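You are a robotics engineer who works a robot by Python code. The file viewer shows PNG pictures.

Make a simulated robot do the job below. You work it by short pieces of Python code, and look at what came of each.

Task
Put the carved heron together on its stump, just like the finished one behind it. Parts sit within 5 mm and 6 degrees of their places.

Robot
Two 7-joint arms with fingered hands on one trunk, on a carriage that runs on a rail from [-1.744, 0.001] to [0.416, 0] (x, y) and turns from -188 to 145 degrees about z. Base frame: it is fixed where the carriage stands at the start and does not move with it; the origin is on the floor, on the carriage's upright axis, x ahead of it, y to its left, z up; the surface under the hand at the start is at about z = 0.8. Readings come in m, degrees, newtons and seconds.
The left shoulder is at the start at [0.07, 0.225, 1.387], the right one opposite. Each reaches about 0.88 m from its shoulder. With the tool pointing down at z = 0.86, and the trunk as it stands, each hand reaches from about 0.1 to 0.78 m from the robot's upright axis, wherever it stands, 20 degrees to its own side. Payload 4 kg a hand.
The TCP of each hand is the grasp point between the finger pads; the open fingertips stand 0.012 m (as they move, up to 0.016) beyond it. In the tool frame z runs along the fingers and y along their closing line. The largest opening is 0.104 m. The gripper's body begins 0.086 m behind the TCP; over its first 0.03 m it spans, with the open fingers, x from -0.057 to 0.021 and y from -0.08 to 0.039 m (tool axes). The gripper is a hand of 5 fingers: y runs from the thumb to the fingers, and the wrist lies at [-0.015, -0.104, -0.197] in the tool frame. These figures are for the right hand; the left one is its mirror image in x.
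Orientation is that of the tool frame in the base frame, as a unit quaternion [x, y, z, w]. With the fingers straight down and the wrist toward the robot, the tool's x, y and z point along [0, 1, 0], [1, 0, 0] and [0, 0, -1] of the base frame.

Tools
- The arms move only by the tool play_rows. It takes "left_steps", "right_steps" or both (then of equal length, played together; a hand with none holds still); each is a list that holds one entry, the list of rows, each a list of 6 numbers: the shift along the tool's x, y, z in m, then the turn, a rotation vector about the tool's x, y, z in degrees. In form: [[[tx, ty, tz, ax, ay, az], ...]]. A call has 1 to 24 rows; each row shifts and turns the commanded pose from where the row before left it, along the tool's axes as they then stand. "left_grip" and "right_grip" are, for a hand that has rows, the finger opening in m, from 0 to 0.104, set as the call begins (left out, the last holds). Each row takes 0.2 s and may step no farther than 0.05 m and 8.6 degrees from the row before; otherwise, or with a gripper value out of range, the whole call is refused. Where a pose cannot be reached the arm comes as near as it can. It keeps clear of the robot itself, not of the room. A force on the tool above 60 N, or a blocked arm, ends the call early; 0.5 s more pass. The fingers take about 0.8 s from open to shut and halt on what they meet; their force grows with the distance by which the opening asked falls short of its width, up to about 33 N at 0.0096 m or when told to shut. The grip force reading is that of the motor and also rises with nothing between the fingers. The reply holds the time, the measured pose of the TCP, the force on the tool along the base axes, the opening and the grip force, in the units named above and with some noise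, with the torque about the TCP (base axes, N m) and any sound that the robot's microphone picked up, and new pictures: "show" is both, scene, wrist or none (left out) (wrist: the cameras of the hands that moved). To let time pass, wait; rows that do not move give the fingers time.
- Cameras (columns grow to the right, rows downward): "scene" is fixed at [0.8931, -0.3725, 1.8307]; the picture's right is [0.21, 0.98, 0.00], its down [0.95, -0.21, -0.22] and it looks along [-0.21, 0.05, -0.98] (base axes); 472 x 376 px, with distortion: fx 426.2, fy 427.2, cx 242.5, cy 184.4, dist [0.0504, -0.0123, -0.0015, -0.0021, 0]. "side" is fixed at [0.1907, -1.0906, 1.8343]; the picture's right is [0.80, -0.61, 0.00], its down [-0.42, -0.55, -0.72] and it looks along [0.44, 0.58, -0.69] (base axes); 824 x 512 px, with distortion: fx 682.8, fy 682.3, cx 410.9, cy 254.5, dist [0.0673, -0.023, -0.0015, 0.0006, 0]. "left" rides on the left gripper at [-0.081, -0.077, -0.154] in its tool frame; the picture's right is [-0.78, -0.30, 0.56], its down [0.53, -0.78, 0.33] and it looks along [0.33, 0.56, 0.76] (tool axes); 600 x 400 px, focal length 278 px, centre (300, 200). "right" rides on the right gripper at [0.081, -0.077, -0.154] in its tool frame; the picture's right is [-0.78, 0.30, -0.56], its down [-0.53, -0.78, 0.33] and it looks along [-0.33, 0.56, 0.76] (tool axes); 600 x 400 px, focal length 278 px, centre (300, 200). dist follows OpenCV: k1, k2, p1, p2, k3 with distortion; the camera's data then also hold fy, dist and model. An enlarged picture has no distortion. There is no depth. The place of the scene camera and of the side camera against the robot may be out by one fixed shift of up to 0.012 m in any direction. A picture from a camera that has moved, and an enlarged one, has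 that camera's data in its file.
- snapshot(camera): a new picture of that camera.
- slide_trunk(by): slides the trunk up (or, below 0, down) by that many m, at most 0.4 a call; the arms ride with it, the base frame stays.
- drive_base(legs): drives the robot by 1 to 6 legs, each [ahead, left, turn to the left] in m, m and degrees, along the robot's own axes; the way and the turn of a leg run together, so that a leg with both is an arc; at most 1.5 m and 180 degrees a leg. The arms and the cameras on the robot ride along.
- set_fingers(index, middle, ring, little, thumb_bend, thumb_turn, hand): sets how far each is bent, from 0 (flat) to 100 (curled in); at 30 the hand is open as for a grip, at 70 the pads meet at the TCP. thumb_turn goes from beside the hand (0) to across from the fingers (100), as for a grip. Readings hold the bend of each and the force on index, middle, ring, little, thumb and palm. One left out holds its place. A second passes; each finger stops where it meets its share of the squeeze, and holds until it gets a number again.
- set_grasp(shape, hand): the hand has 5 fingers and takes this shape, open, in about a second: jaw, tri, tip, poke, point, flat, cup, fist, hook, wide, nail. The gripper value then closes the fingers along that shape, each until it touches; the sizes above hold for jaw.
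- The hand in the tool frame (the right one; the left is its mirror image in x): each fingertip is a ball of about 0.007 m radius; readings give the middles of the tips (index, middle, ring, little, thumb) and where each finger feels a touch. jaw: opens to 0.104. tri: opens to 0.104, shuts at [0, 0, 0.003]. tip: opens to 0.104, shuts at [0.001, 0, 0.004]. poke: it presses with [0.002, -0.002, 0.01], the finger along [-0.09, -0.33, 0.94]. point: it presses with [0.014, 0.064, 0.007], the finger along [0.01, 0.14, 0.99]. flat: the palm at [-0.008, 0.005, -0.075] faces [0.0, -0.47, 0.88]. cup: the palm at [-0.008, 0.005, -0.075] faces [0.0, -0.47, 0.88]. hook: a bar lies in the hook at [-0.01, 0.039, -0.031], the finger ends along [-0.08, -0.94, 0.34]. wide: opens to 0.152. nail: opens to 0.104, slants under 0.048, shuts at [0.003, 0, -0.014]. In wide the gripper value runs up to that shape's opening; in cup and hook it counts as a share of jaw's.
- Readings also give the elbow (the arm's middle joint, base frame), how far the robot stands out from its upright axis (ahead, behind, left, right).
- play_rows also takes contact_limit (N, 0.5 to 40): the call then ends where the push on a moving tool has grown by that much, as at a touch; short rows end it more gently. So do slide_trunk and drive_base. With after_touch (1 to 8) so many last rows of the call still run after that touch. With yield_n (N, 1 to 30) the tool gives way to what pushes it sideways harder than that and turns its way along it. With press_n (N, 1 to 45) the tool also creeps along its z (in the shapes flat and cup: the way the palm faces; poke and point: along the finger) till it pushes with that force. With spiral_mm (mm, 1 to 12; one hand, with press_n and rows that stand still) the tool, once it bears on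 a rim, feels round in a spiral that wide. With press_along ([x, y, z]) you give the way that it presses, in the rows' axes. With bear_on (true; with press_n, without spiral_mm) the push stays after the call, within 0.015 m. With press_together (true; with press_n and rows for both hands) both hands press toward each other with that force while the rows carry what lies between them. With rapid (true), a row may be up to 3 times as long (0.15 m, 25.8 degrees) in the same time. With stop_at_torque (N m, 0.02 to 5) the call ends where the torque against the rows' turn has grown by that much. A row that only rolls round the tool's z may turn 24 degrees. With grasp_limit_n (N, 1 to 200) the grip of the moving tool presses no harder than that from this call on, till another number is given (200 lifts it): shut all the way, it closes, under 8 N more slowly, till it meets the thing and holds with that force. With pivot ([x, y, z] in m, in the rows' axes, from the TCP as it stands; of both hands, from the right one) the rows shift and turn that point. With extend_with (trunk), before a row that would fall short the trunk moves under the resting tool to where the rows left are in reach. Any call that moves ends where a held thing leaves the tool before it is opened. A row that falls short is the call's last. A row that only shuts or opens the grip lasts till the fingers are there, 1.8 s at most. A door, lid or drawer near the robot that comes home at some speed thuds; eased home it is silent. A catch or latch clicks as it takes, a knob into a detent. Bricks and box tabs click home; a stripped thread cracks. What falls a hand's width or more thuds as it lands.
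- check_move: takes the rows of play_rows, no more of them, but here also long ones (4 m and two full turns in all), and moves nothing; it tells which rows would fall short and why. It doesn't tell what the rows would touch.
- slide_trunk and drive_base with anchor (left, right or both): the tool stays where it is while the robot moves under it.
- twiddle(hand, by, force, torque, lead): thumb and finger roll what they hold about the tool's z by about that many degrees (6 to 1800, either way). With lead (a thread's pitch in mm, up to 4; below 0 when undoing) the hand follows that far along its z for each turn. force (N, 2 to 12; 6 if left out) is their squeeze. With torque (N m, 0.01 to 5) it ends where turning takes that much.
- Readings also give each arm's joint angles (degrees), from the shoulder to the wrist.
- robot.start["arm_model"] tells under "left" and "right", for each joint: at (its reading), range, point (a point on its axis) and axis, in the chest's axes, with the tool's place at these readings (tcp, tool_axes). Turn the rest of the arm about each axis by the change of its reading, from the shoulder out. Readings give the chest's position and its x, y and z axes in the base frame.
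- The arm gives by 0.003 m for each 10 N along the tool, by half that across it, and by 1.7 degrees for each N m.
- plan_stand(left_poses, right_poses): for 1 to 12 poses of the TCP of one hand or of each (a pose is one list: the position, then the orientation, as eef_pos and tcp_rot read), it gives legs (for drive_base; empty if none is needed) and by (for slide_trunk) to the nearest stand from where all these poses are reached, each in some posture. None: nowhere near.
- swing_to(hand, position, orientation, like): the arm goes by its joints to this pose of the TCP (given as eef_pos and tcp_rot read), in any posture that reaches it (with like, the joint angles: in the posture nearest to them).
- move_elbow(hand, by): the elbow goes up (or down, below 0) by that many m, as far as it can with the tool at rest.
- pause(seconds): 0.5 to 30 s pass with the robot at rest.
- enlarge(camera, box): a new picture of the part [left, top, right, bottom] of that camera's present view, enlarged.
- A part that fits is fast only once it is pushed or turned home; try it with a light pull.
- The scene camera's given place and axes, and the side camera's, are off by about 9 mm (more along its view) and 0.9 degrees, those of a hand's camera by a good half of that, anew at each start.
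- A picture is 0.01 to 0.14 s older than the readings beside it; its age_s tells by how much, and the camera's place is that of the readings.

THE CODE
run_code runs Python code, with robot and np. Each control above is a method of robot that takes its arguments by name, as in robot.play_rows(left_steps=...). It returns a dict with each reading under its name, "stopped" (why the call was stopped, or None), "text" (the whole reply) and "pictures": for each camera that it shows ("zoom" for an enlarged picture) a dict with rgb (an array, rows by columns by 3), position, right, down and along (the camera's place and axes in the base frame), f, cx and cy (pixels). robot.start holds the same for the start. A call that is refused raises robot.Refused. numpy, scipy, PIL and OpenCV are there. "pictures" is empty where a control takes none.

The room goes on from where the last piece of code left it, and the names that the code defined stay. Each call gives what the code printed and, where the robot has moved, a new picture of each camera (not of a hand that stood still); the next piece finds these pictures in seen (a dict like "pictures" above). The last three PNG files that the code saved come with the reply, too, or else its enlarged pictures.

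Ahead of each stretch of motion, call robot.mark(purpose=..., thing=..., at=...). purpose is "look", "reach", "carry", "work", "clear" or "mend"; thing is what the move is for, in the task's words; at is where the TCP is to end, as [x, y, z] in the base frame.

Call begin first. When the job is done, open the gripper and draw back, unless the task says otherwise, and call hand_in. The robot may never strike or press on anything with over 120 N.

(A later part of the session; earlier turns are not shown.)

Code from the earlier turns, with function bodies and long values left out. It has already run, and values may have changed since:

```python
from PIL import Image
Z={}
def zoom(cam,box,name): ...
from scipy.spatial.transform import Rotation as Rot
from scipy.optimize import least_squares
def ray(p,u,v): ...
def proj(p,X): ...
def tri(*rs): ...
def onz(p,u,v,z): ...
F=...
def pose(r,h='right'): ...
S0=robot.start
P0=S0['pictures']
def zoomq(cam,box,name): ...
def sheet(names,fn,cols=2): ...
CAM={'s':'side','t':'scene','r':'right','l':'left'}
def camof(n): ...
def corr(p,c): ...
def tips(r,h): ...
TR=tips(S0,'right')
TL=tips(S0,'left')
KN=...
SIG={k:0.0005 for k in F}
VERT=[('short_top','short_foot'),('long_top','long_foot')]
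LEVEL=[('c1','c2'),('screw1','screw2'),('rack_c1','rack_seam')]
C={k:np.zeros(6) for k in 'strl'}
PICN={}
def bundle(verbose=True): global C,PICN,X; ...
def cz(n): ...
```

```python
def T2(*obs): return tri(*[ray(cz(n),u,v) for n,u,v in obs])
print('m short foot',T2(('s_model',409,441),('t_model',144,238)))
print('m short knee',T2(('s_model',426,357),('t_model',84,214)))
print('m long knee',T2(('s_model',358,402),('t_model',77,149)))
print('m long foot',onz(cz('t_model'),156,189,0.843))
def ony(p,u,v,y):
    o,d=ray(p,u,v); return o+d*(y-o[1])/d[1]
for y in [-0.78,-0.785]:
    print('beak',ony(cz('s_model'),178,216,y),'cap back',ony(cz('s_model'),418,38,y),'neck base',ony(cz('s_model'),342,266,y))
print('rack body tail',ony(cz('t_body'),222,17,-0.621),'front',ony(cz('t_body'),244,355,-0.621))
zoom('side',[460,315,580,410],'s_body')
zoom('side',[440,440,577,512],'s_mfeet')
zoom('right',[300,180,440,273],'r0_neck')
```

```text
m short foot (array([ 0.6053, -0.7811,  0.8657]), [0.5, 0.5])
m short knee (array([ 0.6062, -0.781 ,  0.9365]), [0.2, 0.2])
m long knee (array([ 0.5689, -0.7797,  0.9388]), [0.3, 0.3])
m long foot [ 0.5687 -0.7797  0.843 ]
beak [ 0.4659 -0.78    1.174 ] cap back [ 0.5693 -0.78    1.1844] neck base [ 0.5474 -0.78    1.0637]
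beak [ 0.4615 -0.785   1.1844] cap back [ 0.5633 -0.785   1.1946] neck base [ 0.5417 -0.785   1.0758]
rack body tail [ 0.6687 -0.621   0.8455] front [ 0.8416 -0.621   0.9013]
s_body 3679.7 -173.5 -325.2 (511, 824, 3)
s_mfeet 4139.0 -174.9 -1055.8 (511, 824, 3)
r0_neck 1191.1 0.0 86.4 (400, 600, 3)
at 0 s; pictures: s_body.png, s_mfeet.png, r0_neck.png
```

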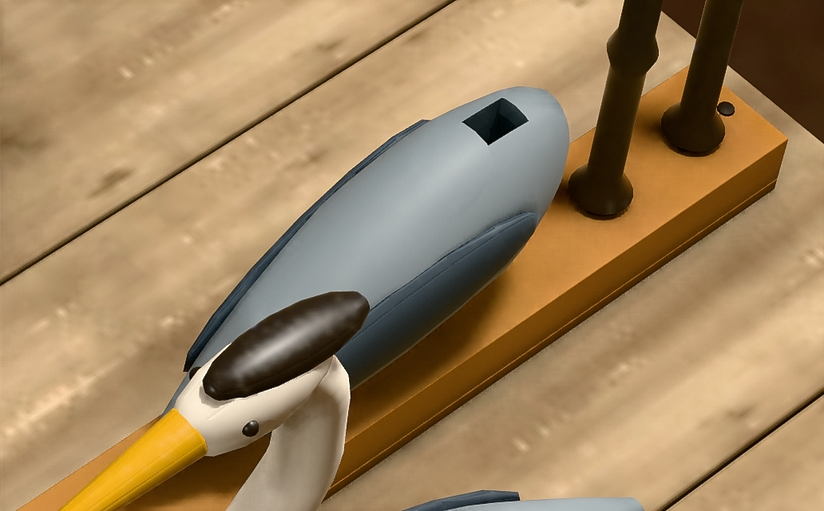

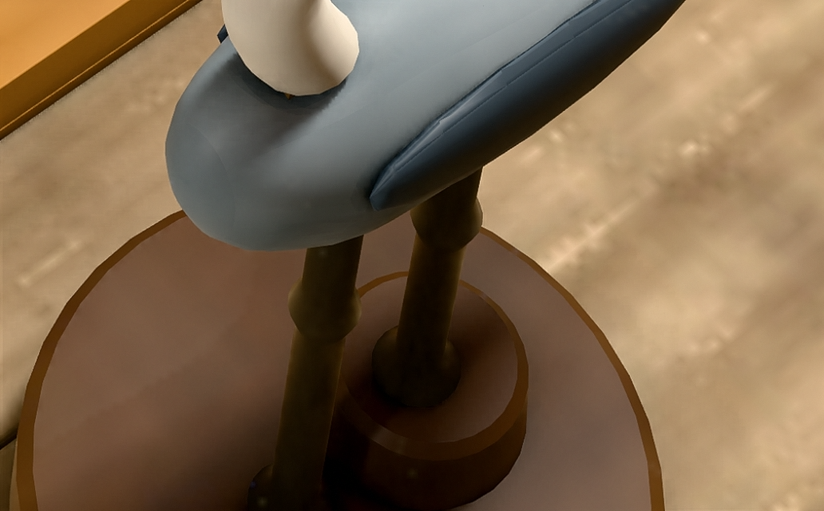

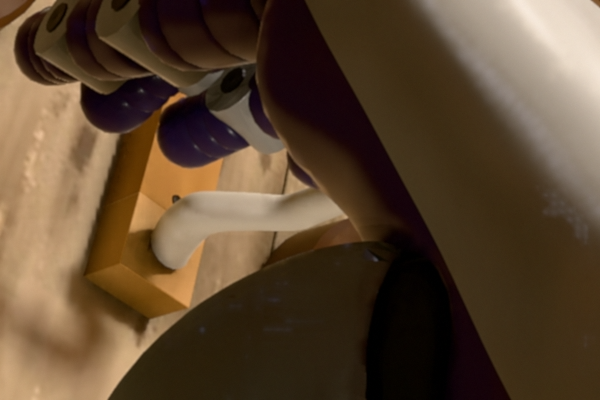

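```python
R0=np.array([[0,1,0],[1,0,0],[0,0,-1.]])
def Ryaw(y): return Rot.from_euler('z',y,degrees=True).as_matrix()@R0
def q(R): return Rot.from_matrix(R).as_quat().tolist()
KEY=[('short pick',[.8745,-.621,.94],-75),('short place',[.677,-.432,.977],-75),('long pick',[.9196,-.621,.965],-75),('long up',[.9196,-.621,1.03],-75),
('long place',[.639,-.430,.977],-75),('body pick',[.77,-.621,.88],-90),('body place',[.658,-.431,1.035],87),('body hover',[.658,-.431,1.08],87),
('neck pick',[.565,-.62,.92],0),('neck hover',[.62,-.429,1.2],87)]
r=robot.plan_stand(right_poses=[list(p)+q(Ryaw(y)) for _,p,y in KEY]); print(r['text'])
AM=S0['arm_model']['right']
at=np.array(AM['at']);PT=np.array(AM['point']);AX=np.array(AM['axis']);AX/=np.linalg.norm(AX,axis=1)[:,None];RG=np.array(AM['range'])
TA=np.array(AM['tool_axes']).T
def fk(j):
    R=np.eye(3);t=np.zeros(3);pts=[]
    for i in range(7):
        pts.append(R@PT[i]+t)
        Ri=Rot.from_rotvec(AX[i]*np.radians(j[i]-at[i])).as_matrix()
        t=R@(PT[i]-Ri@PT[i])+t; R=R@Ri
    return R@np.array(AM['tcp'])+t,R@TA,np.array(pts)
def ik(p,R,base,j0,w=1e-4):
    bx,hd,cz_=base; Rb=Rot.from_euler('z',hd,degrees=True).as_matrix(); o=np.array([bx,0,cz_])
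    pl=Rb.T@(np.array(p)-o);Rl=Rb.T@R
    mid=RG.mean(1);half=(RG[:,1]-RG[:,0])/2
    def f(j):
        a,B,_=fk(j)
        return np.concatenate([(a-pl),0.2*Rot.from_matrix(B@Rl.T).as_rotvec(),w*10*((j-mid)/half)**3])
    s=least_squares(f,np.clip(j0,RG[:,0]+1,RG[:,1]-1),bounds=(RG[:,0],RG[:,1]))
    a,B,pts=fk(s.x)
    return s.x,np.linalg.norm(s.fun[:6]),pts@Rb.T+o
for base in [(0.30,0,1.387),(0.36,0,1.387),(0.36,-15,1.387),(0.41,-20,1.387),(0.30,-10,1.387)]:
    print(base); j=at.copy()
    for n,p,y in KEY:
        j,e,pts=ik(p,Ryaw(y),base,j); print('  %-12s'%n,j.round(0),'err %.4f'%e,'elbow',pts[3].round(2))
print('board corner',onz(corr(P0['scene'],C['t']),68,118,.8))
```

```text
legs: [[0.4162, -0.0002, 0.0]]
by: 0.0
(0.3, 0, 1.387)
  short pick   [ 34.  21.  24.  55. -24. -68.  48.] err 0.0000 elbow [ 0.56 -0.36  1.14]
  short place  [ -6.   4.  18. 122. -25. -95.  51.] err 0.0000 elbow [ 0.35 -0.26  1.05]
  long pick    [ 45.  21.  24.  42. -30. -65.  49.] err 0.0000 elbow [ 0.61 -0.36  1.18]
  long up      [ 50.  15.  39.  52. -42. -70.  37.] err 0.0000 elbow [ 0.63 -0.32  1.19]
  long place   [-14.   5.  19. 127. -22. -95.  53.] err 0.0000 elbow [ 0.31 -0.26  1.05]
  body pick    [ 19.  17.  31.  67. -28. -71.  60.] err 0.0000 elbow [ 0.49 -0.33  1.09]
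  body place   [-21.  72.  10.  99. 109. -78. -88.] err 0.0000 elbow [ 0.35 -0.55  1.29]
  body hover   [-24.  72.  20. 103. 110. -84. -83.] err 0.0000 elbow [ 0.35 -0.55  1.29]
  neck pick    [-24.  25.  56.  89.  62. -71. -53.] err 0.0000 elbow [ 0.26 -0.39  1.11]
  neck hover   [ -32.   70.   49.  112.  116. -100.  -71.] err 0.0000 elbow [ 0.33 -0.55  1.29]
(0.36, 0, 1.387)
  short pick   [ 22.  20.  29.  71. -20. -72.  43.] err 0.0000 elbow [ 0.57 -0.35  1.1 ]
  short place  [-18.   6.  20. 130. -20. -94.  54.] err 0.0000 elbow [ 0.34 -0.27  1.06]
  long pick    [ 33.  18.  31.  63. -27. -71.  41.] err 0.0000 elbow [ 0.62 -0.34  1.13]
  long up      [ 41.  11.  42.  71. -38. -75.  28.] err 0.0000 elbow [ 0.66 -0.31  1.15]
  long place   [-26.   6.  21. 135. -17. -93.  57.] err 0.0000 elbow [ 0.3  -0.27  1.08]
  body pick    [  8.  16.  33.  79. -22. -74.  58.] err 0.0000 elbow [ 0.49 -0.33  1.07]
  body place   [-36.  59.  31. 108. 101. -88. -87.] err 0.0000 elbow [ 0.35 -0.52  1.24]
  body hover   [-37.  60.  38. 111. 104. -92. -83.] err 0.0000 elbow [ 0.35 -0.53  1.25]
  neck pick    [-28.  21.  63.  91.  65. -75. -59.] err 0.0000 elbow [ 0.29 -0.36  1.11]
  neck hover   [ -42.   61.   63.  119.  117. -106.  -70.] err 0.0000 elbow [ 0.34 -0.53  1.27]
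(0.36, -15, 1.387)
  short pick   [ 49.  39. -56.  56.  24. -69.  82.] err 0.0000 elbow [ 0.52 -0.49  1.22]
  short place  [ 40.  62. -75. 122.  24. -97. 123.] err 0.0000 elbow [ 0.41 -0.55  1.25]
  long pick    [ 56.  32. -57.  44.  24. -67.  78.] err 0.0000 elbow [ 0.57 -0.46  1.23]
  long up      [ 65.  39. -69.  54.  35. -74.  81.] err 0.0000 elbow [ 0.56 -0.49  1.28]
  long place   [ 29.  65. -67. 128.  19. -98. 122.] err 0.0000 elbow [ 0.37 -0.55  1.25]
  body pick    [ 20.  18.   4.  68. -19. -76.  69.] err 0.0000 elbow [ 0.47 -0.37  1.09]
  body place   [ 33.  73. -48. 101. 111. -74. -87.] err 0.0000 elbow [ 0.36 -0.56  1.3 ]
  body hover   [ 40.  77. -51. 104. 115. -77. -84.] err 0.0000 elbow [ 0.35 -0.57  1.32]
  neck pick    [  95.   93. -147.   91.  164.  -10.  -88.] err 0.0005 elbow [ 0.28 -0.56  1.37]
  neck hover   [ 50.  88. -47. 113. 126. -85. -77.] err 0.0000 elbow [ 0.31 -0.57  1.38]
(0.41, -20, 1.387)
  short pick   [ 48.  40. -59.  65.  24. -71.  84.] err 0.0000 elbow [ 0.52 -0.5   1.21]
  short place  [ 35.  61. -72. 126.  19. -99. 120.] err 0.0000 elbow [ 0.4  -0.54  1.24]
  long pick    [ 55.  34. -62.  55.  26. -71.  81.] err 0.0000 elbow [ 0.57 -0.49  1.23]
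  long up      [ 65.  40. -73.  64.  36. -76.  84.] err 0.0000 elbow [ 0.56 -0.51  1.28]
  long place   [  19.   64.  -59.  132.   13. -100.  117.] err 0.0000 elbow [ 0.36 -0.54  1.23]
  body pick    [ 17.  19.   0.  75. -16. -77.  68.] err 0.0000 elbow [ 0.47 -0.38  1.08]
  body place   [ 34.  74. -52. 105. 110. -74. -88.] err 0.0000 elbow [ 0.36 -0.56  1.3 ]
  body hover   [ 42.  77. -54. 109. 114. -76. -85.] err 0.0000 elbow [ 0.35 -0.57  1.33]
  neck pick    [  95.   92. -147.   92.  164.  -11.  -92.] err 0.0001 elbow [ 0.28 -0.55  1.37]
  neck hover   [ 51.  88. -48. 117. 126. -85. -79.] err 0.0000 elbow [ 0.31 -0.56  1.38]
(0.3, -10, 1.387)
  short pick   [ 52.  34. -49.  41.  20. -65.  77.] err 0.0000 elbow [ 0.53 -0.45  1.22]
  short place  [ 46.  62. -77. 116.  28. -95. 123.] err 0.0000 elbow [ 0.41 -0.54  1.27]
  long pick    [ 64.  22. -47.  15.  17. -56.  69.] err 0.0001 elbow [ 0.6  -0.4   1.26]
  long up      [ 66.  33. -60.  36.  30. -69.  73.] err 0.0000 elbow [ 0.57 -0.45  1.28]
  long place   [ 37.  65. -72. 122.  25. -97. 125.] err 0.0000 elbow [ 0.38 -0.55  1.26]
  body pick    [ 27.  18.   8.  58. -22. -73.  70.] err 0.0000 elbow [ 0.47 -0.37  1.11]
  body place   [ 34.  71. -47.  94. 111. -75. -87.] err 0.0000 elbow [ 0.35 -0.56  1.29]
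  body hover   [ 41.  75. -50.  97. 115. -78. -84.] err 0.0000 elbow [ 0.35 -0.57  1.32]
  neck pick    [  95.   92. -147.   89.  164.   -8.  -83.] err 0.0021 elbow [ 0.27 -0.57  1.37]
  neck hover   [ 56.  86. -52. 107. 125. -85. -76.] err 0.0000 elbow [ 0.31 -0.57  1.37]
board corner [ 0.422  -0.7183  0.8   ]
at 0 s; pictures: scene, side
```

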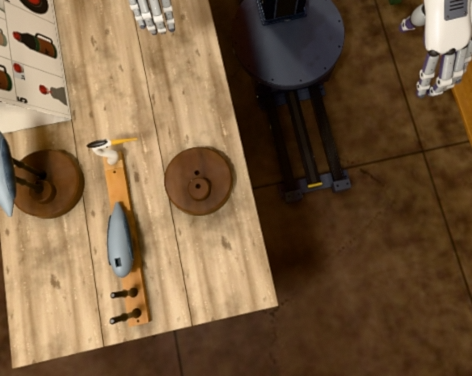

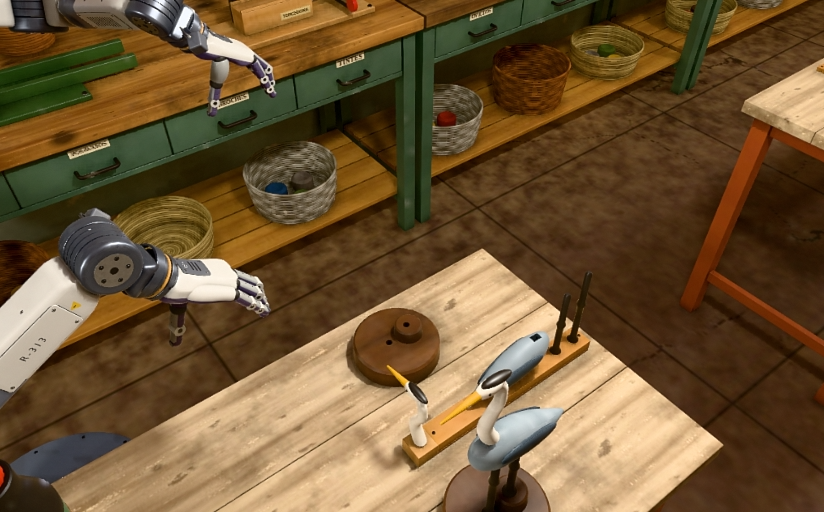

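```python
sd=corr(P0['side'],C['s']); sc=corr(P0['scene'],C['t'])
for z in [0.95,1.0,1.05,1.1,1.15]: print('bottle cap',onz(sd,0,478,z))
print('other table',onz(sd,745,108,.8))
for z in [1.0,1.05,1.1]: print('board top',onz(sc,0,100,z))
zoom('side',[0,380,212,512],'s_bottle')
zoom('right',[300,280,480,400],'r0_board')
```

```text
bottle cap [ 0.0362 -0.3748  0.95  ]
bottle cap [ 0.0453 -0.416   1.    ]
bottle cap [ 0.0543 -0.4572  1.05  ]
bottle cap [ 0.0634 -0.4984  1.1   ]
bottle cap [ 0.0725 -0.5395  1.15  ]
other table [ 1.9113 -0.3228  0.8   ]
board top [ 0.4502 -0.7748  1.    ]
board top [ 0.4779 -0.7497  1.05  ]
board top [ 0.5056 -0.7245  1.1   ]
s_bottle 2656.8 1577.7 -480.3 (511, 824, 3)
r0_board 926.4 0.0 -266.7 (400, 600, 3)
at 0 s; pictures: s_bottle.png, r0_board.png
```

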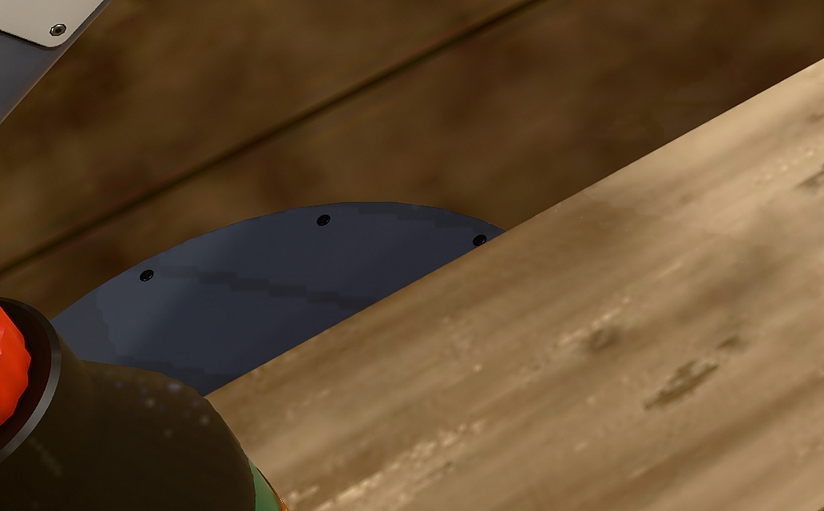

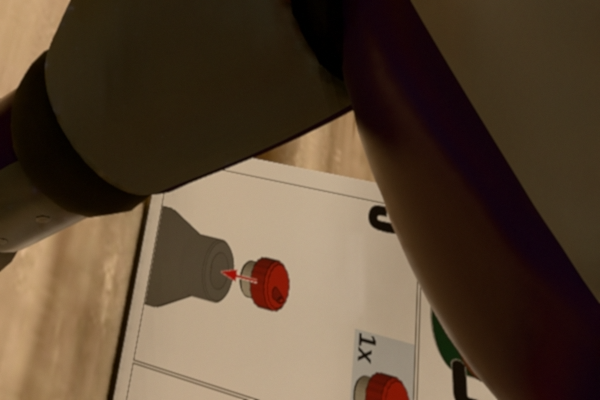

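```python
for base in [(0.38,0,1.44)]:
    print(base); j=at.copy()
    for n,p,y in KEY:
        j,e,pts=ik(p,Ryaw(y),base,j); print('  %-12s'%n,j.round(0),'err %.4f'%e,'elbow',pts[3].round(2))
robot.mark(purpose='reach',thing='short leg of the heron',at=[0.8745,-0.621,0.94])
r=robot.slide_trunk(by=0.056)
print(r['stopped'],r['right_elbow'],r['right_eef_pos'],r['chest position'])
```

```text
(0.38, 0, 1.44)
  short pick   [ 15.  26.  19.  67. -11. -67.  55.] err 0.0000 elbow [ 0.55 -0.38  1.15]
  short place  [-26.  10.  16. 125. -18. -86.  65.] err 0.0000 elbow [ 0.32 -0.29  1.13]
  long pick    [ 25.  24.  20.  60. -17. -68.  52.] err 0.0000 elbow [ 0.6  -0.37  1.17]
  long up      [ 31.  16.  35.  70. -28. -74.  37.] err 0.0000 elbow [ 0.63 -0.33  1.17]
  long place   [-33.   9.  18. 129. -17. -83.  67.] err 0.0000 elbow [ 0.28 -0.28  1.15]
  body pick    [  3.  20.  27.  72. -18. -68.  68.] err 0.0000 elbow [ 0.49 -0.35  1.13]
  body place   [-37.  55.  27. 105.  96. -84. -93.] err 0.0000 elbow [ 0.35 -0.51  1.28]
  body hover   [-38.  55.  34. 110.  99. -89. -89.] err 0.0000 elbow [ 0.35 -0.51  1.29]
  neck pick    [-26.  18.  63.  83.  65. -71. -69.] err 0.0000 elbow [ 0.32 -0.35  1.15]
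  neck hover   [ -45.   54.   59.  121.  110. -104.  -77.] err 0.0000 elbow [ 0.32 -0.51  1.3 ]
None [-0.0366, -0.4396, 1.1985] [0.3594, -0.4123, 1.1381] [0.0003, -0.0013, 1.4419]
at 1 s; pictures: scene, right, left, side
```

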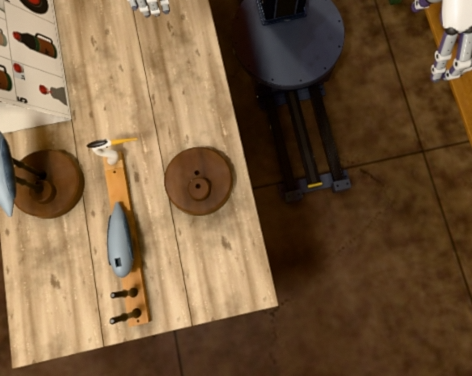

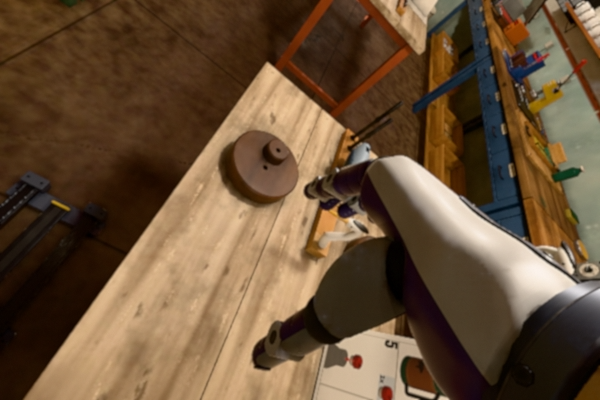

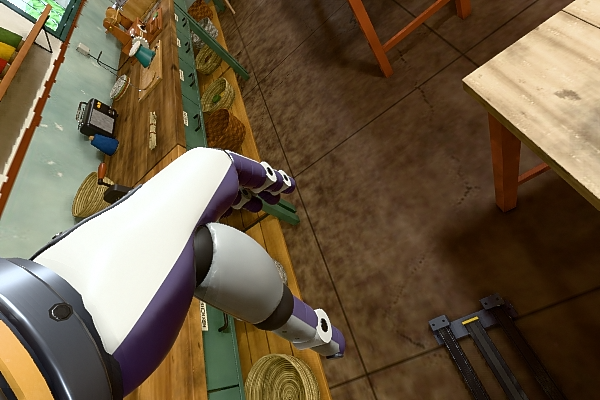

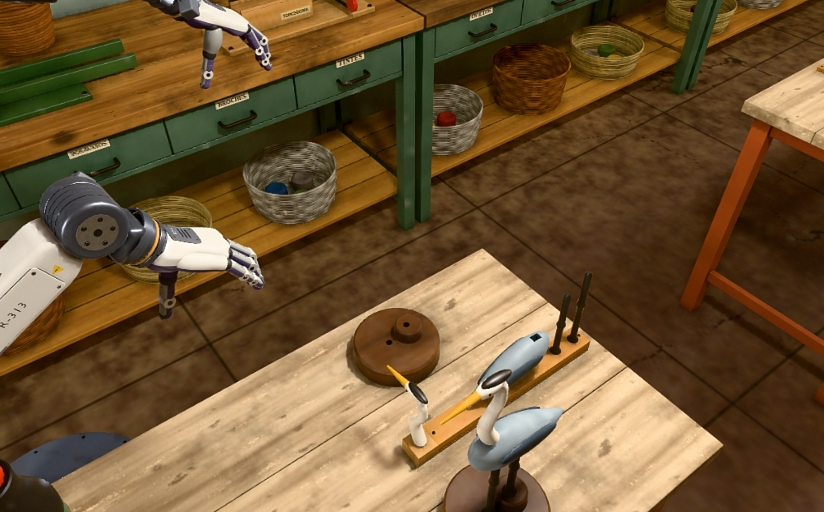

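```python
zoomq('right',[215,110,345,197],'r1_stump'); zoomq('right',[310,85,440,172],'r1_legs'); zoomq('right',[285,195,415,282],'r1_neck')
r=robot.drive_base(legs=[[0.37,0,0]])
print(r['text']); LAST=r
sheet(['r1_stump','r1_legs','r1_neck'],'a.png')
```

```text
time: 4.4
left_eef_pos: [0.9893, -0.0181, 1.2091]
left_tcp_rot: [0.707, 0.707, -0.001, 0.0]
left_wrist_force: [0.5, 0.0, -0.4]
left_torque: [0.0, 0.01, 0.0]
left_finger_gap: 0.1037
left_finger_force: 0.1
left_shape: jaw
left_bend: [30.0, 30.0, 30.0, 30.0, 30.0, 97.0]
left_finger forces: [0.1, 0.0, 0.0, 0.0, 0.1, 0.1]
left_fingertips: [[-0.0056, 0.0581, 0.0038], [0.0109, 0.0592, 0.004], [0.0282, 0.0597, -0.0002], [0.0423, 0.0573, -0.0187], [0.0005, -0.059, 0.0022]]
left_joint angles: [70.0, 13.1, -70.0, 89.7, 35.3, -90.3, 66.0]
left_elbow: [0.7632, 0.2853, 1.3334]
right_eef_pos: [0.7348, -0.4128, 1.1372]
right_tcp_rot: [0.707, 0.707, 0.0, 0.0]
right_wrist_force: [-0.3, -1.0, -0.8]
right_torque: [0.01, 0.0, -0.03]
right_finger_gap: 0.1036
right_finger_force: 0.1
right_shape: jaw
right_bend: [30.0, 30.0, 30.0, 30.0, 30.0, 97.0]
right_finger forces: [0.1, 0.1, 0.0, 0.0, 0.0, 0.0]
right_fingertips: [[0.0049, 0.0582, 0.0023], [-0.0109, 0.0592, 0.0044], [-0.0276, 0.0589, 0.0007], [-0.0433, 0.0566, -0.0187], [0.0002, -0.0588, 0.0015]]
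right_joint angles: [-27.0, 37.0, 35.9, 134.2, 48.7, -80.4, 4.9]
right_elbow: [0.3424, -0.4362, 1.1982]
trunk travel left (down, up): [-0.937, 0.003]
robot x, y, heading: [0.3754, -0.0008, -0.1]
stands out: [0.689, 2.341, 0.354, 0.516]
chest position: [0.3764, 0.0008, 1.4432]
chest axes: [[1.0, 0.0, 0.0001], [0.0, 1.0, 0.0], [-0.0001, 0.0, 1.0]]
a.png 400 600
at 4 s; pictures: scene, right, left, side, a.png
```

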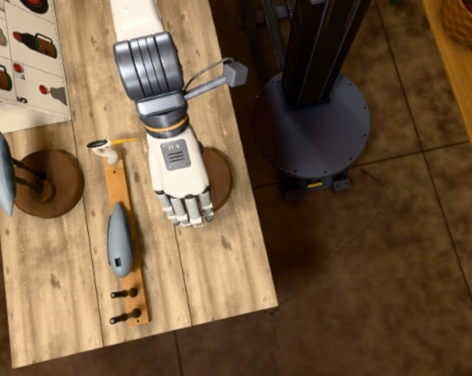

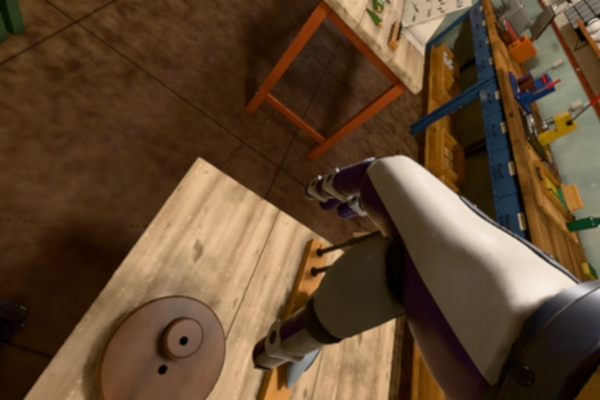

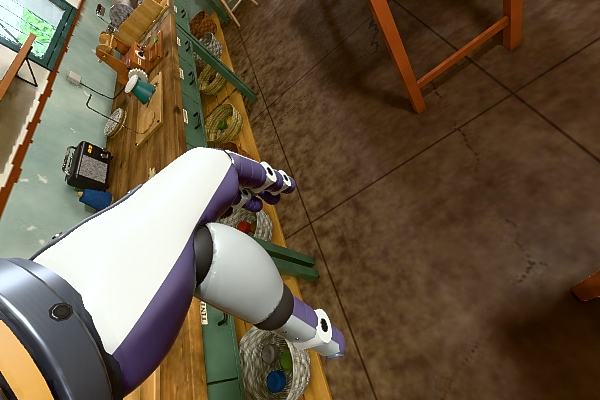

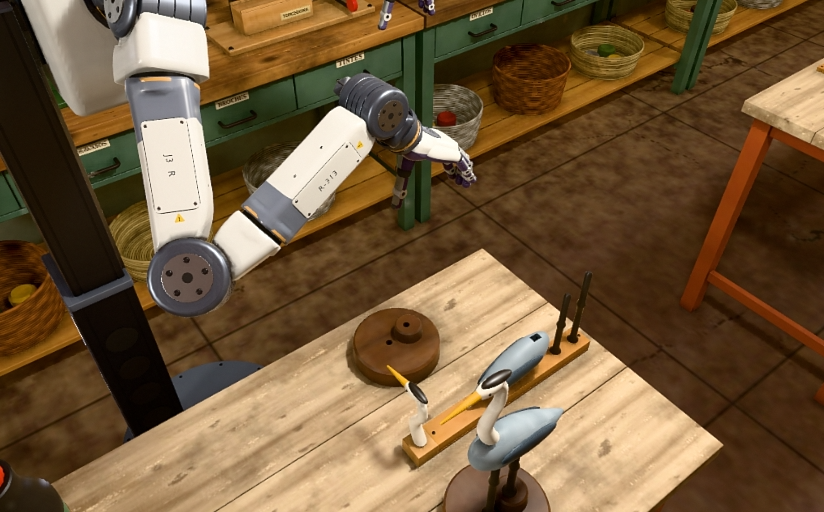

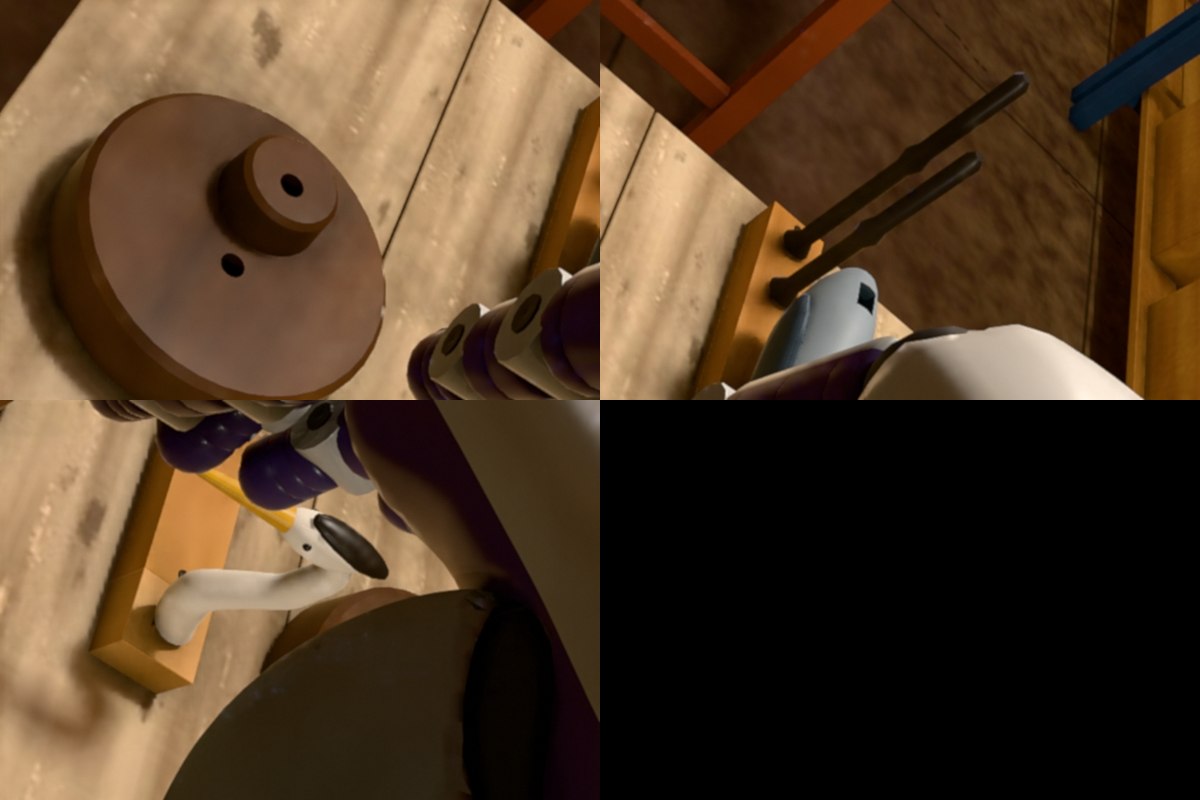

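```python
zoom('right',[110,300,260,400],'r2_stump'); zoom('right',[170,140,370,273],'r2_c1')
zoomq('side',[370,140,507,225],'s_rh2'); zoomq('scene',[145,180,225,244],'t_rh2')
sheet(['s_rh2','t_rh2'],'a.png')
```

```text
r2_stump 1111.7 760.0 -400.0 (400, 600, 3)
r2_c1 833.8 390.0 180.5 (400, 600, 3)
a.png 511 824
at 4 s; pictures: r2_stump.png, r2_c1.png, a.png
```

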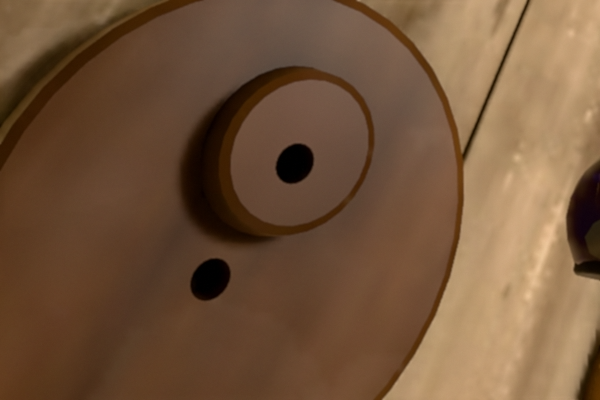

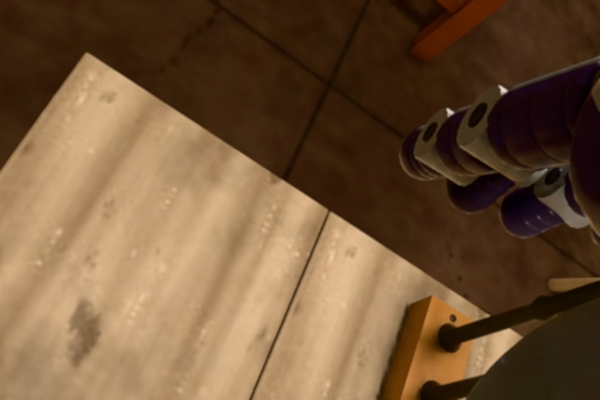

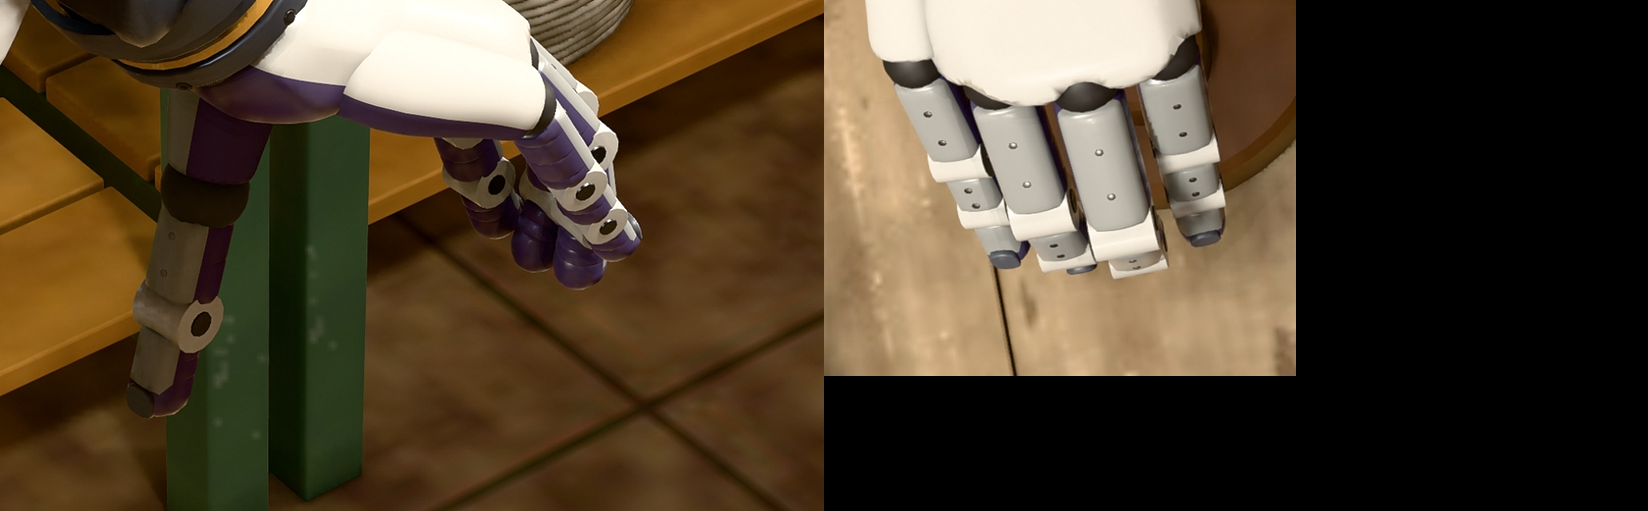

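```python
F['hole_lo']+= [('r1_stump',232.5,265),('r2_stump',210.5,279)]
F['hole_hi']+= [('r1_stump',291.5,185),('r2_stump',294.7,163)]
F['short_top'].append(('r1_legs',376,159)); F['long_top'].append(('r1_legs',424,79))
F['c1'].append(('r2_c1',86,53)); F['screw1'].append(('r2_c1',453,318))
F['cap_back'].append(('r1_neck',386,175))
T_=tips(LAST,'right')
KN+=[('s_rh2',163,390,T_[4],.0015),('s_rh2',494,214,T_[0],.0012),('s_rh2',537,246,T_[1],.0012),('s_rh2',580,264,T_[2],.0012),('s_rh2',616,237,T_[3],.0012)]
s=bundle()
# motion helpers: the commanded pose is tracked here
CMD=[np.array(LAST['right_eef_pos']),Ryaw(0)]
def rows_from(poses,start=None):
    p,R=start or CMD; out=[]
    for p2,R2 in poses:
        out.append(list(R.T@(np.array(p2)-p))+list(np.degrees(Rot.from_matrix(R.T@R2).as_rotvec())))
        p,R=np.array(p2),R2
    return [[float(x) for x in r] for r in out]
from scipy.interpolate import PchipInterpolator
def yaw_of(R): return np.degrees(np.arctan2(R[1,1],R[0,1]))
def path(way,step=0.04,ang=8.0,ease=True,n=None):
    # way: list of (pos, R); smooth curve through them from the commanded pose
    P=[CMD[0]]+[np.array(w[0],float) for w in way]; Rs=[CMD[1]]+[w[1] for w in way]
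    rv=[Rot.from_matrix(Rs[i].T@Rs[i+1]).as_rotvec() for i in range(len(way))]
    d=[max(np.linalg.norm(P[i+1]-P[i])/step,np.degrees(np.linalg.norm(rv[i]))/ang,1e-3) for i in range(len(way))]
    t=np.concatenate([[0],np.cumsum(d)]); f=PchipInterpolator(t,np.array(P))
    N=n or max(1,int(np.ceil(t[-1]-1e-6)))
    while True:
        u=np.linspace(0,1,N+1)[1:]
        if ease and N>3: u=0.75*u+0.25*(3*u**2-2*u**3)
        out=[]
        for s_ in u*t[-1]:
            i=min(np.searchsorted(t,s_,'right')-1,len(way)-1)
            out.append((f(min(s_,t[-1])),Rs[i]@Rot.from_rotvec(rv[i]*(s_-t[i])/d[i]).as_matrix()))
        rw=np.array(rows_from(out))
        if np.linalg.norm(rw[:,:3],axis=1).max()<0.049 and np.linalg.norm(rw[:,3:],axis=1).max()<8.55: return out
        N+=1
def show(r):
    p,R=pose(r)
    print('t',r['time'],'stop',r['stopped'],'| pos',p,'yaw %.1f'%yaw_of(R),'z-axis',R[:,2],'| F',r['right_wrist_force'],'T',r['right_torque'])
    print('   gap',r['right_finger_gap'],'ff',r['right_finger forces'],'j',r['right_joint angles'],'elbow',r['right_elbow'])
    ex=[l for l in r['text'].split('\n') if not l.startswith(('left_','right_','time','trunk','robot x','stands','chest'))]
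    if ex: print('   ',ex)
def play(poses,**kw):
    global LAST
    rows=rows_from(poses)
    for i in range(0,len(rows),24):
        r=robot.play_rows(right_steps=[rows[i:i+24]],**kw); LAST=r
        if r['stopped']:
            CMD[0],CMD[1]=pose(r); break
        CMD[0],CMD[1]=np.array(poses[min(i+24,len(rows))-1][0]),poses[min(i+24,len(rows))-1][1]
    show(r); return r
def check(poses):
    print(len(poses),'rows:',robot.check_move(right_steps=[rows_from(poses)[:24]])['text'])
YL=-75
pp=path([([0.8745,-0.621,1.035],Ryaw(YL))]); check(pp)
```

```text
s [ 1.4553 13.3859 15.4486] [ 0.2435 -0.2437  0.0154]
t [ 6.504   9.4913 21.2131] [-0.2098 -0.5911  0.3455]
r [ 0.4114 -2.5653 -2.3901] [0.3536 0.3519 0.1212]
l [-0.6982 -1.6495 -0.3439] [ 0.2718 -0.0656 -0.1725]
hole_lo [ 0.6386 -0.4301  0.841 ]
hole_hi [ 0.6765 -0.4321  0.8658]
short_top [ 0.8734 -0.6206  0.9785]
long_top [ 0.9185 -0.6205  1.004 ]
screw1 [ 0.935  -0.6204  0.8287]
screw2 [ 0.5916 -0.6199  0.8287]
beak [ 0.5641 -0.533   0.9378]
rack_c1 [ 0.9427 -0.642   0.8278]
cap_back [ 0.5639 -0.6351  0.9535]
eyeL [ 0.5549 -0.5959  0.95  ]
sock_a [ 0.8182 -0.6149  0.9128]
sock_b [ 0.818  -0.6264  0.913 ]
sock_c [ 0.8002 -0.6263  0.9139]
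sock_d [ 0.8004 -0.6146  0.914 ]
rack_seam [ 0.5832 -0.6418  0.828 ]
m_tail [ 0.6882 -0.7807  0.9992]
short_knee [ 0.8735 -0.6202  0.9027]
long_knee [ 0.9181 -0.6203  0.9283]
short_foot [ 0.8732 -0.6203  0.8304]
long_foot [ 0.9183 -0.6204  0.8304]
c1 [ 0.9728 -0.3123  0.7993]
c2 [ 0.9717 -0.9087  0.7992]
  res ('long_knee', 's_legs', array([ 0.0459, -1.051 ]))
  res ('known', 's_rh', array([ 0.1964, -1.5787]))
  res ('known', 's_lh', array([-0.3178, -1.3486]))
  res ('known', 't_rh', array([-0.79  , -0.4864]))
  res ('known', 't_rh', array([1.2899, 0.8486]))
  res ('known', 't_lh', array([ 2.1798, -0.3019]))
  res ('known', 't_lh', array([-1.7957,  0.2669]))
  res ('known', 's_rh2', array([ 0.1718, -1.242 ]))
  res ('known', 's_rh2', array([1.2144, 0.1103]))
  res ('known', 's_rh2', array([-0.5452,  0.7233]))
  res ('known', 's_rh2', array([-0.53  ,  0.8555]))
10 rows: every row is in reach
right fingertips at the last pose, as now bent (base frame): [[0.896, -0.675, 1.033], [0.88, -0.68, 1.032], [0.864, -0.685, 1.036], [0.849, -0.687, 1.055], [0.86, -0.564, 1.034]]
at 4 s; pictures: scene, side
```

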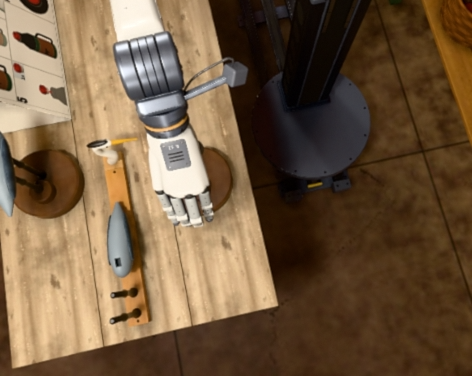

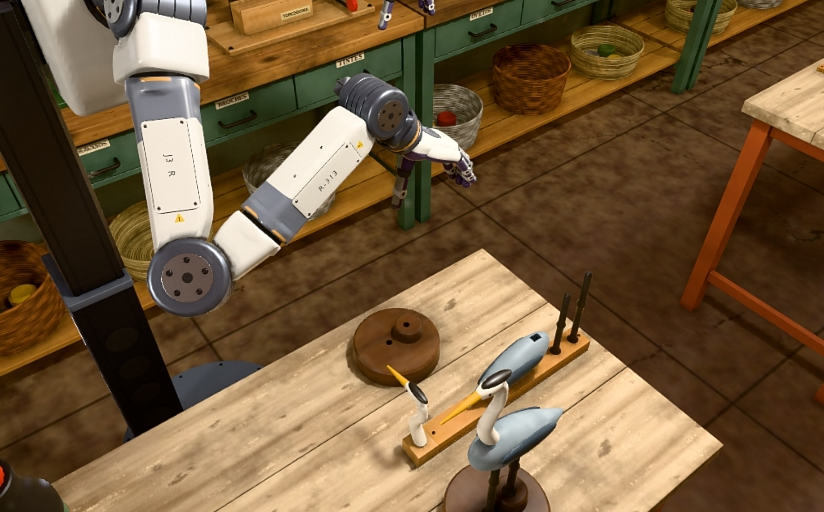

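```python
OFF=np.array([-0.0027,0.0015,0])   # where the leg's axis should lie in the tool frame
RL=Ryaw(YL)
g1=np.array([0.8733,-0.6204,0.932])-RL@OFF
robot.mark(purpose='reach',thing='short leg of the heron',at=g1.tolist())
r=robot.set_grasp(shape='tri',hand='right'); print(r['right_fingertips'],r['right_bend'])
r=play(path([([g1[0],g1[1],1.03],RL)]),right_grip=0.05)
print(r['right_fingertips'])
```

```text
[[0.0091, 0.058, 0.0033], [-0.0094, 0.0594, 0.004], [-0.025, -0.0077, -0.0525], [-0.0358, -0.0088, -0.057], [0.0002, -0.0588, 0.0015]] [31.0, 30.0, 93.0, 93.0, 30.0, 97.0]
t 7.9 stop None | pos [ 0.8768 -0.6175  1.0316] yaw -74.9 z-axis [-0.0003  0.002  -1.    ] | F [0.3, 0.0, 1.0] T [0.03, 0.03, 0.03]
   gap 0.049 ff [0.0, 0.0, 0.0, 0.1, 0.0, 0.0] j [15.5, 30.9, 16.6, 79.6, -5.6, -81.8, 53.3] elbow [0.5436, -0.4044, 1.1698]
    ["right joints allow a turn about the tool's z of: [80.0, -130.0]"]
[[0.009, 0.0318, 0.0041], [-0.0084, 0.0316, 0.0032], [-0.025, -0.0068, -0.0546], [-0.037, -0.0083, -0.0618], [0.0, -0.0325, 0.0028]]
at 8 s; pictures: scene, right, side
```

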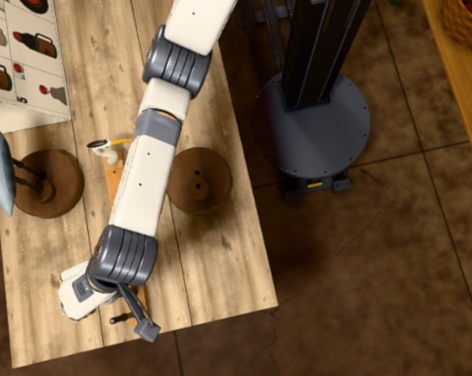

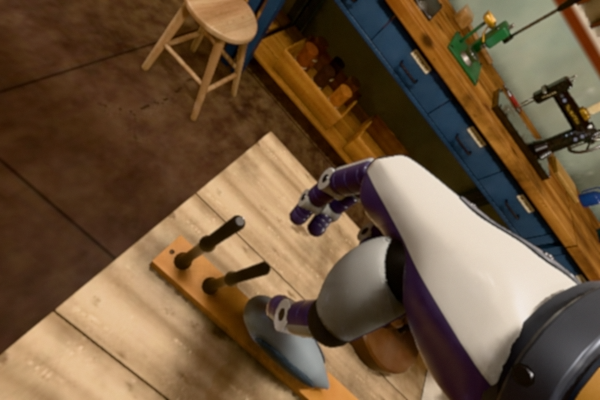

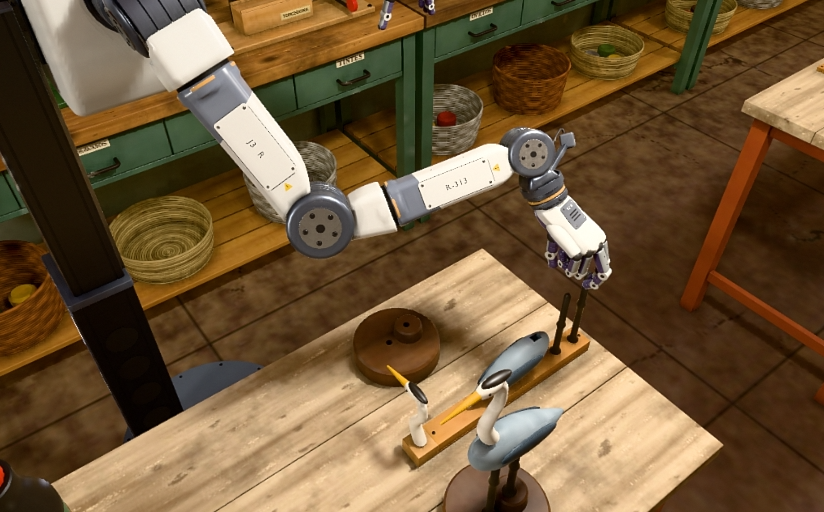

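```python
zoom('right',[145,200,295,300],'r3_legs'); zoom('right',[220,280,400,400],'r3_body')
zoomq('side',[510,230,647,315],'s_rh3'); zoomq('right',[230,115,380,240],'r3_c2')
sheet(['s_rh3','r3_c2'],'a.png')
for k in ['short_top','long_top','screw1']: print(k,proj(cz('r3_legs'),X[k]))
T_=tips(LAST,'right'); print(proj(cz('s_rh3'),T_)); print(proj(cz('r3_c2'),T_),proj(cz('r3_c2'),X['c2']))
```

```text
r3_legs 1111.7 620.0 0.0 (400, 600, 3)
r3_body 926.4 266.7 -266.7 (400, 600, 3)
a.png 511 824
short_top [486.493  267.7068]
long_top [381.5372  81.5156]
screw1 [110.4015 207.4202]
[[500.5525 283.154 ]
 [470.3492 317.2592]
 [345.4018 132.6515]
 [321.8875 135.1544]
 [273.4727 196.16  ]]
[[275.3791 312.3883]
 [333.8395 349.6755]
 [551.7494 490.4531]
 [631.8358 523.9878]
 [217.7024 597.7667]] [191.0903  55.1966]
at 8 s; pictures: r3_legs.png, r3_body.png, a.png
```

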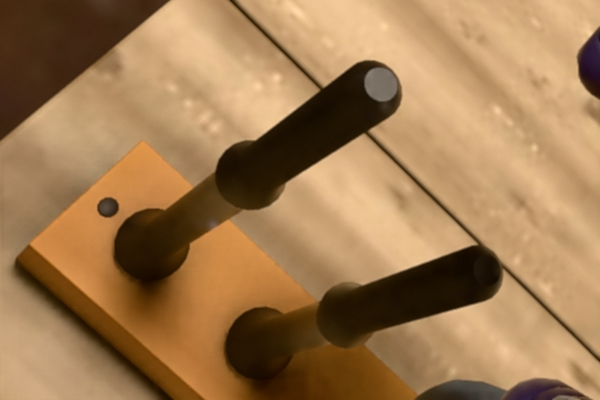

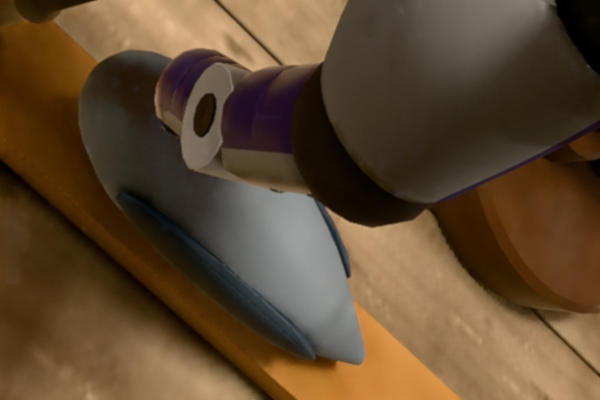

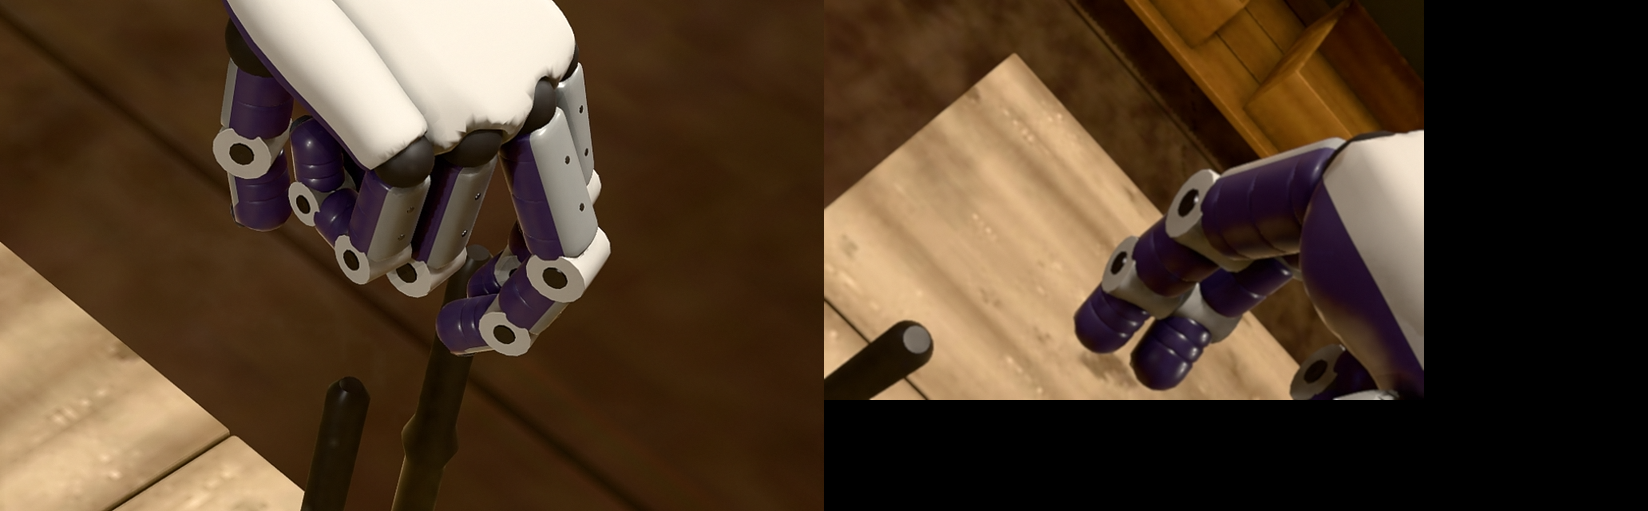

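```python
F['short_top'].append(('r3_legs',487,270)); F['long_top'].append(('r3_legs',380.5,84)); F['screw1'].append(('r3_legs',107.5,207))
F['rack_c1'].append(('r3_legs',143,140)); F['c2'].append(('r3_c2',189,53))
F['body_tail']=[('t_body',222,19),('r3_body',361,360)]; SIG['body_tail']=.001
s=bundle(False)
for k in ['short_top','long_top','short_foot','hole_lo','hole_hi','body_tail']: print(k,X[k])
OFF=np.array([0.0,0.0015,0])
a=(X['short_top']*2+X['short_foot'])/3
g1=np.array([a[0],a[1],0.932])-RL@OFF
robot.mark(purpose='reach',thing='short leg of the heron',at=g1.tolist())
r=play(path([([g1[0],g1[1],0.99],RL),(g1,RL)],step=0.022))
print(g1)
zoom('right',[170,190,380,330],'r4_legs')
```

```text
short_top [ 0.8735 -0.6205  0.9788]
long_top [ 0.9186 -0.6204  1.0042]
short_foot [ 0.8735 -0.6203  0.8306]
hole_lo [ 0.6388 -0.4303  0.841 ]
hole_hi [ 0.6767 -0.4322  0.8657]
body_tail [ 0.671  -0.6185  0.8535]
t 9.5 stop None | pos [ 0.874  -0.6188  0.9303] yaw -74.8 z-axis [ 0.0022 -0.0017 -1.    ] | F [-0.3, 0.8, 0.5] T [0.01, 0.0, 0.04]
   gap 0.049 ff [0.1, 0.0, 0.0, 0.0, 0.1, 0.1] j [14.9, 27.4, 15.0, 65.0, -9.6, -66.0, 58.4] elbow [0.5423, -0.3847, 1.1582]
    ["right joints allow a turn about the tool's z of: [60.0, -100.0]"]
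[ 0.8731 -0.619   0.932 ]
r4_legs 794.1 371.4 28.6 (400, 600, 3)
at 9 s; pictures: scene, right, side, r4_legs.png
```

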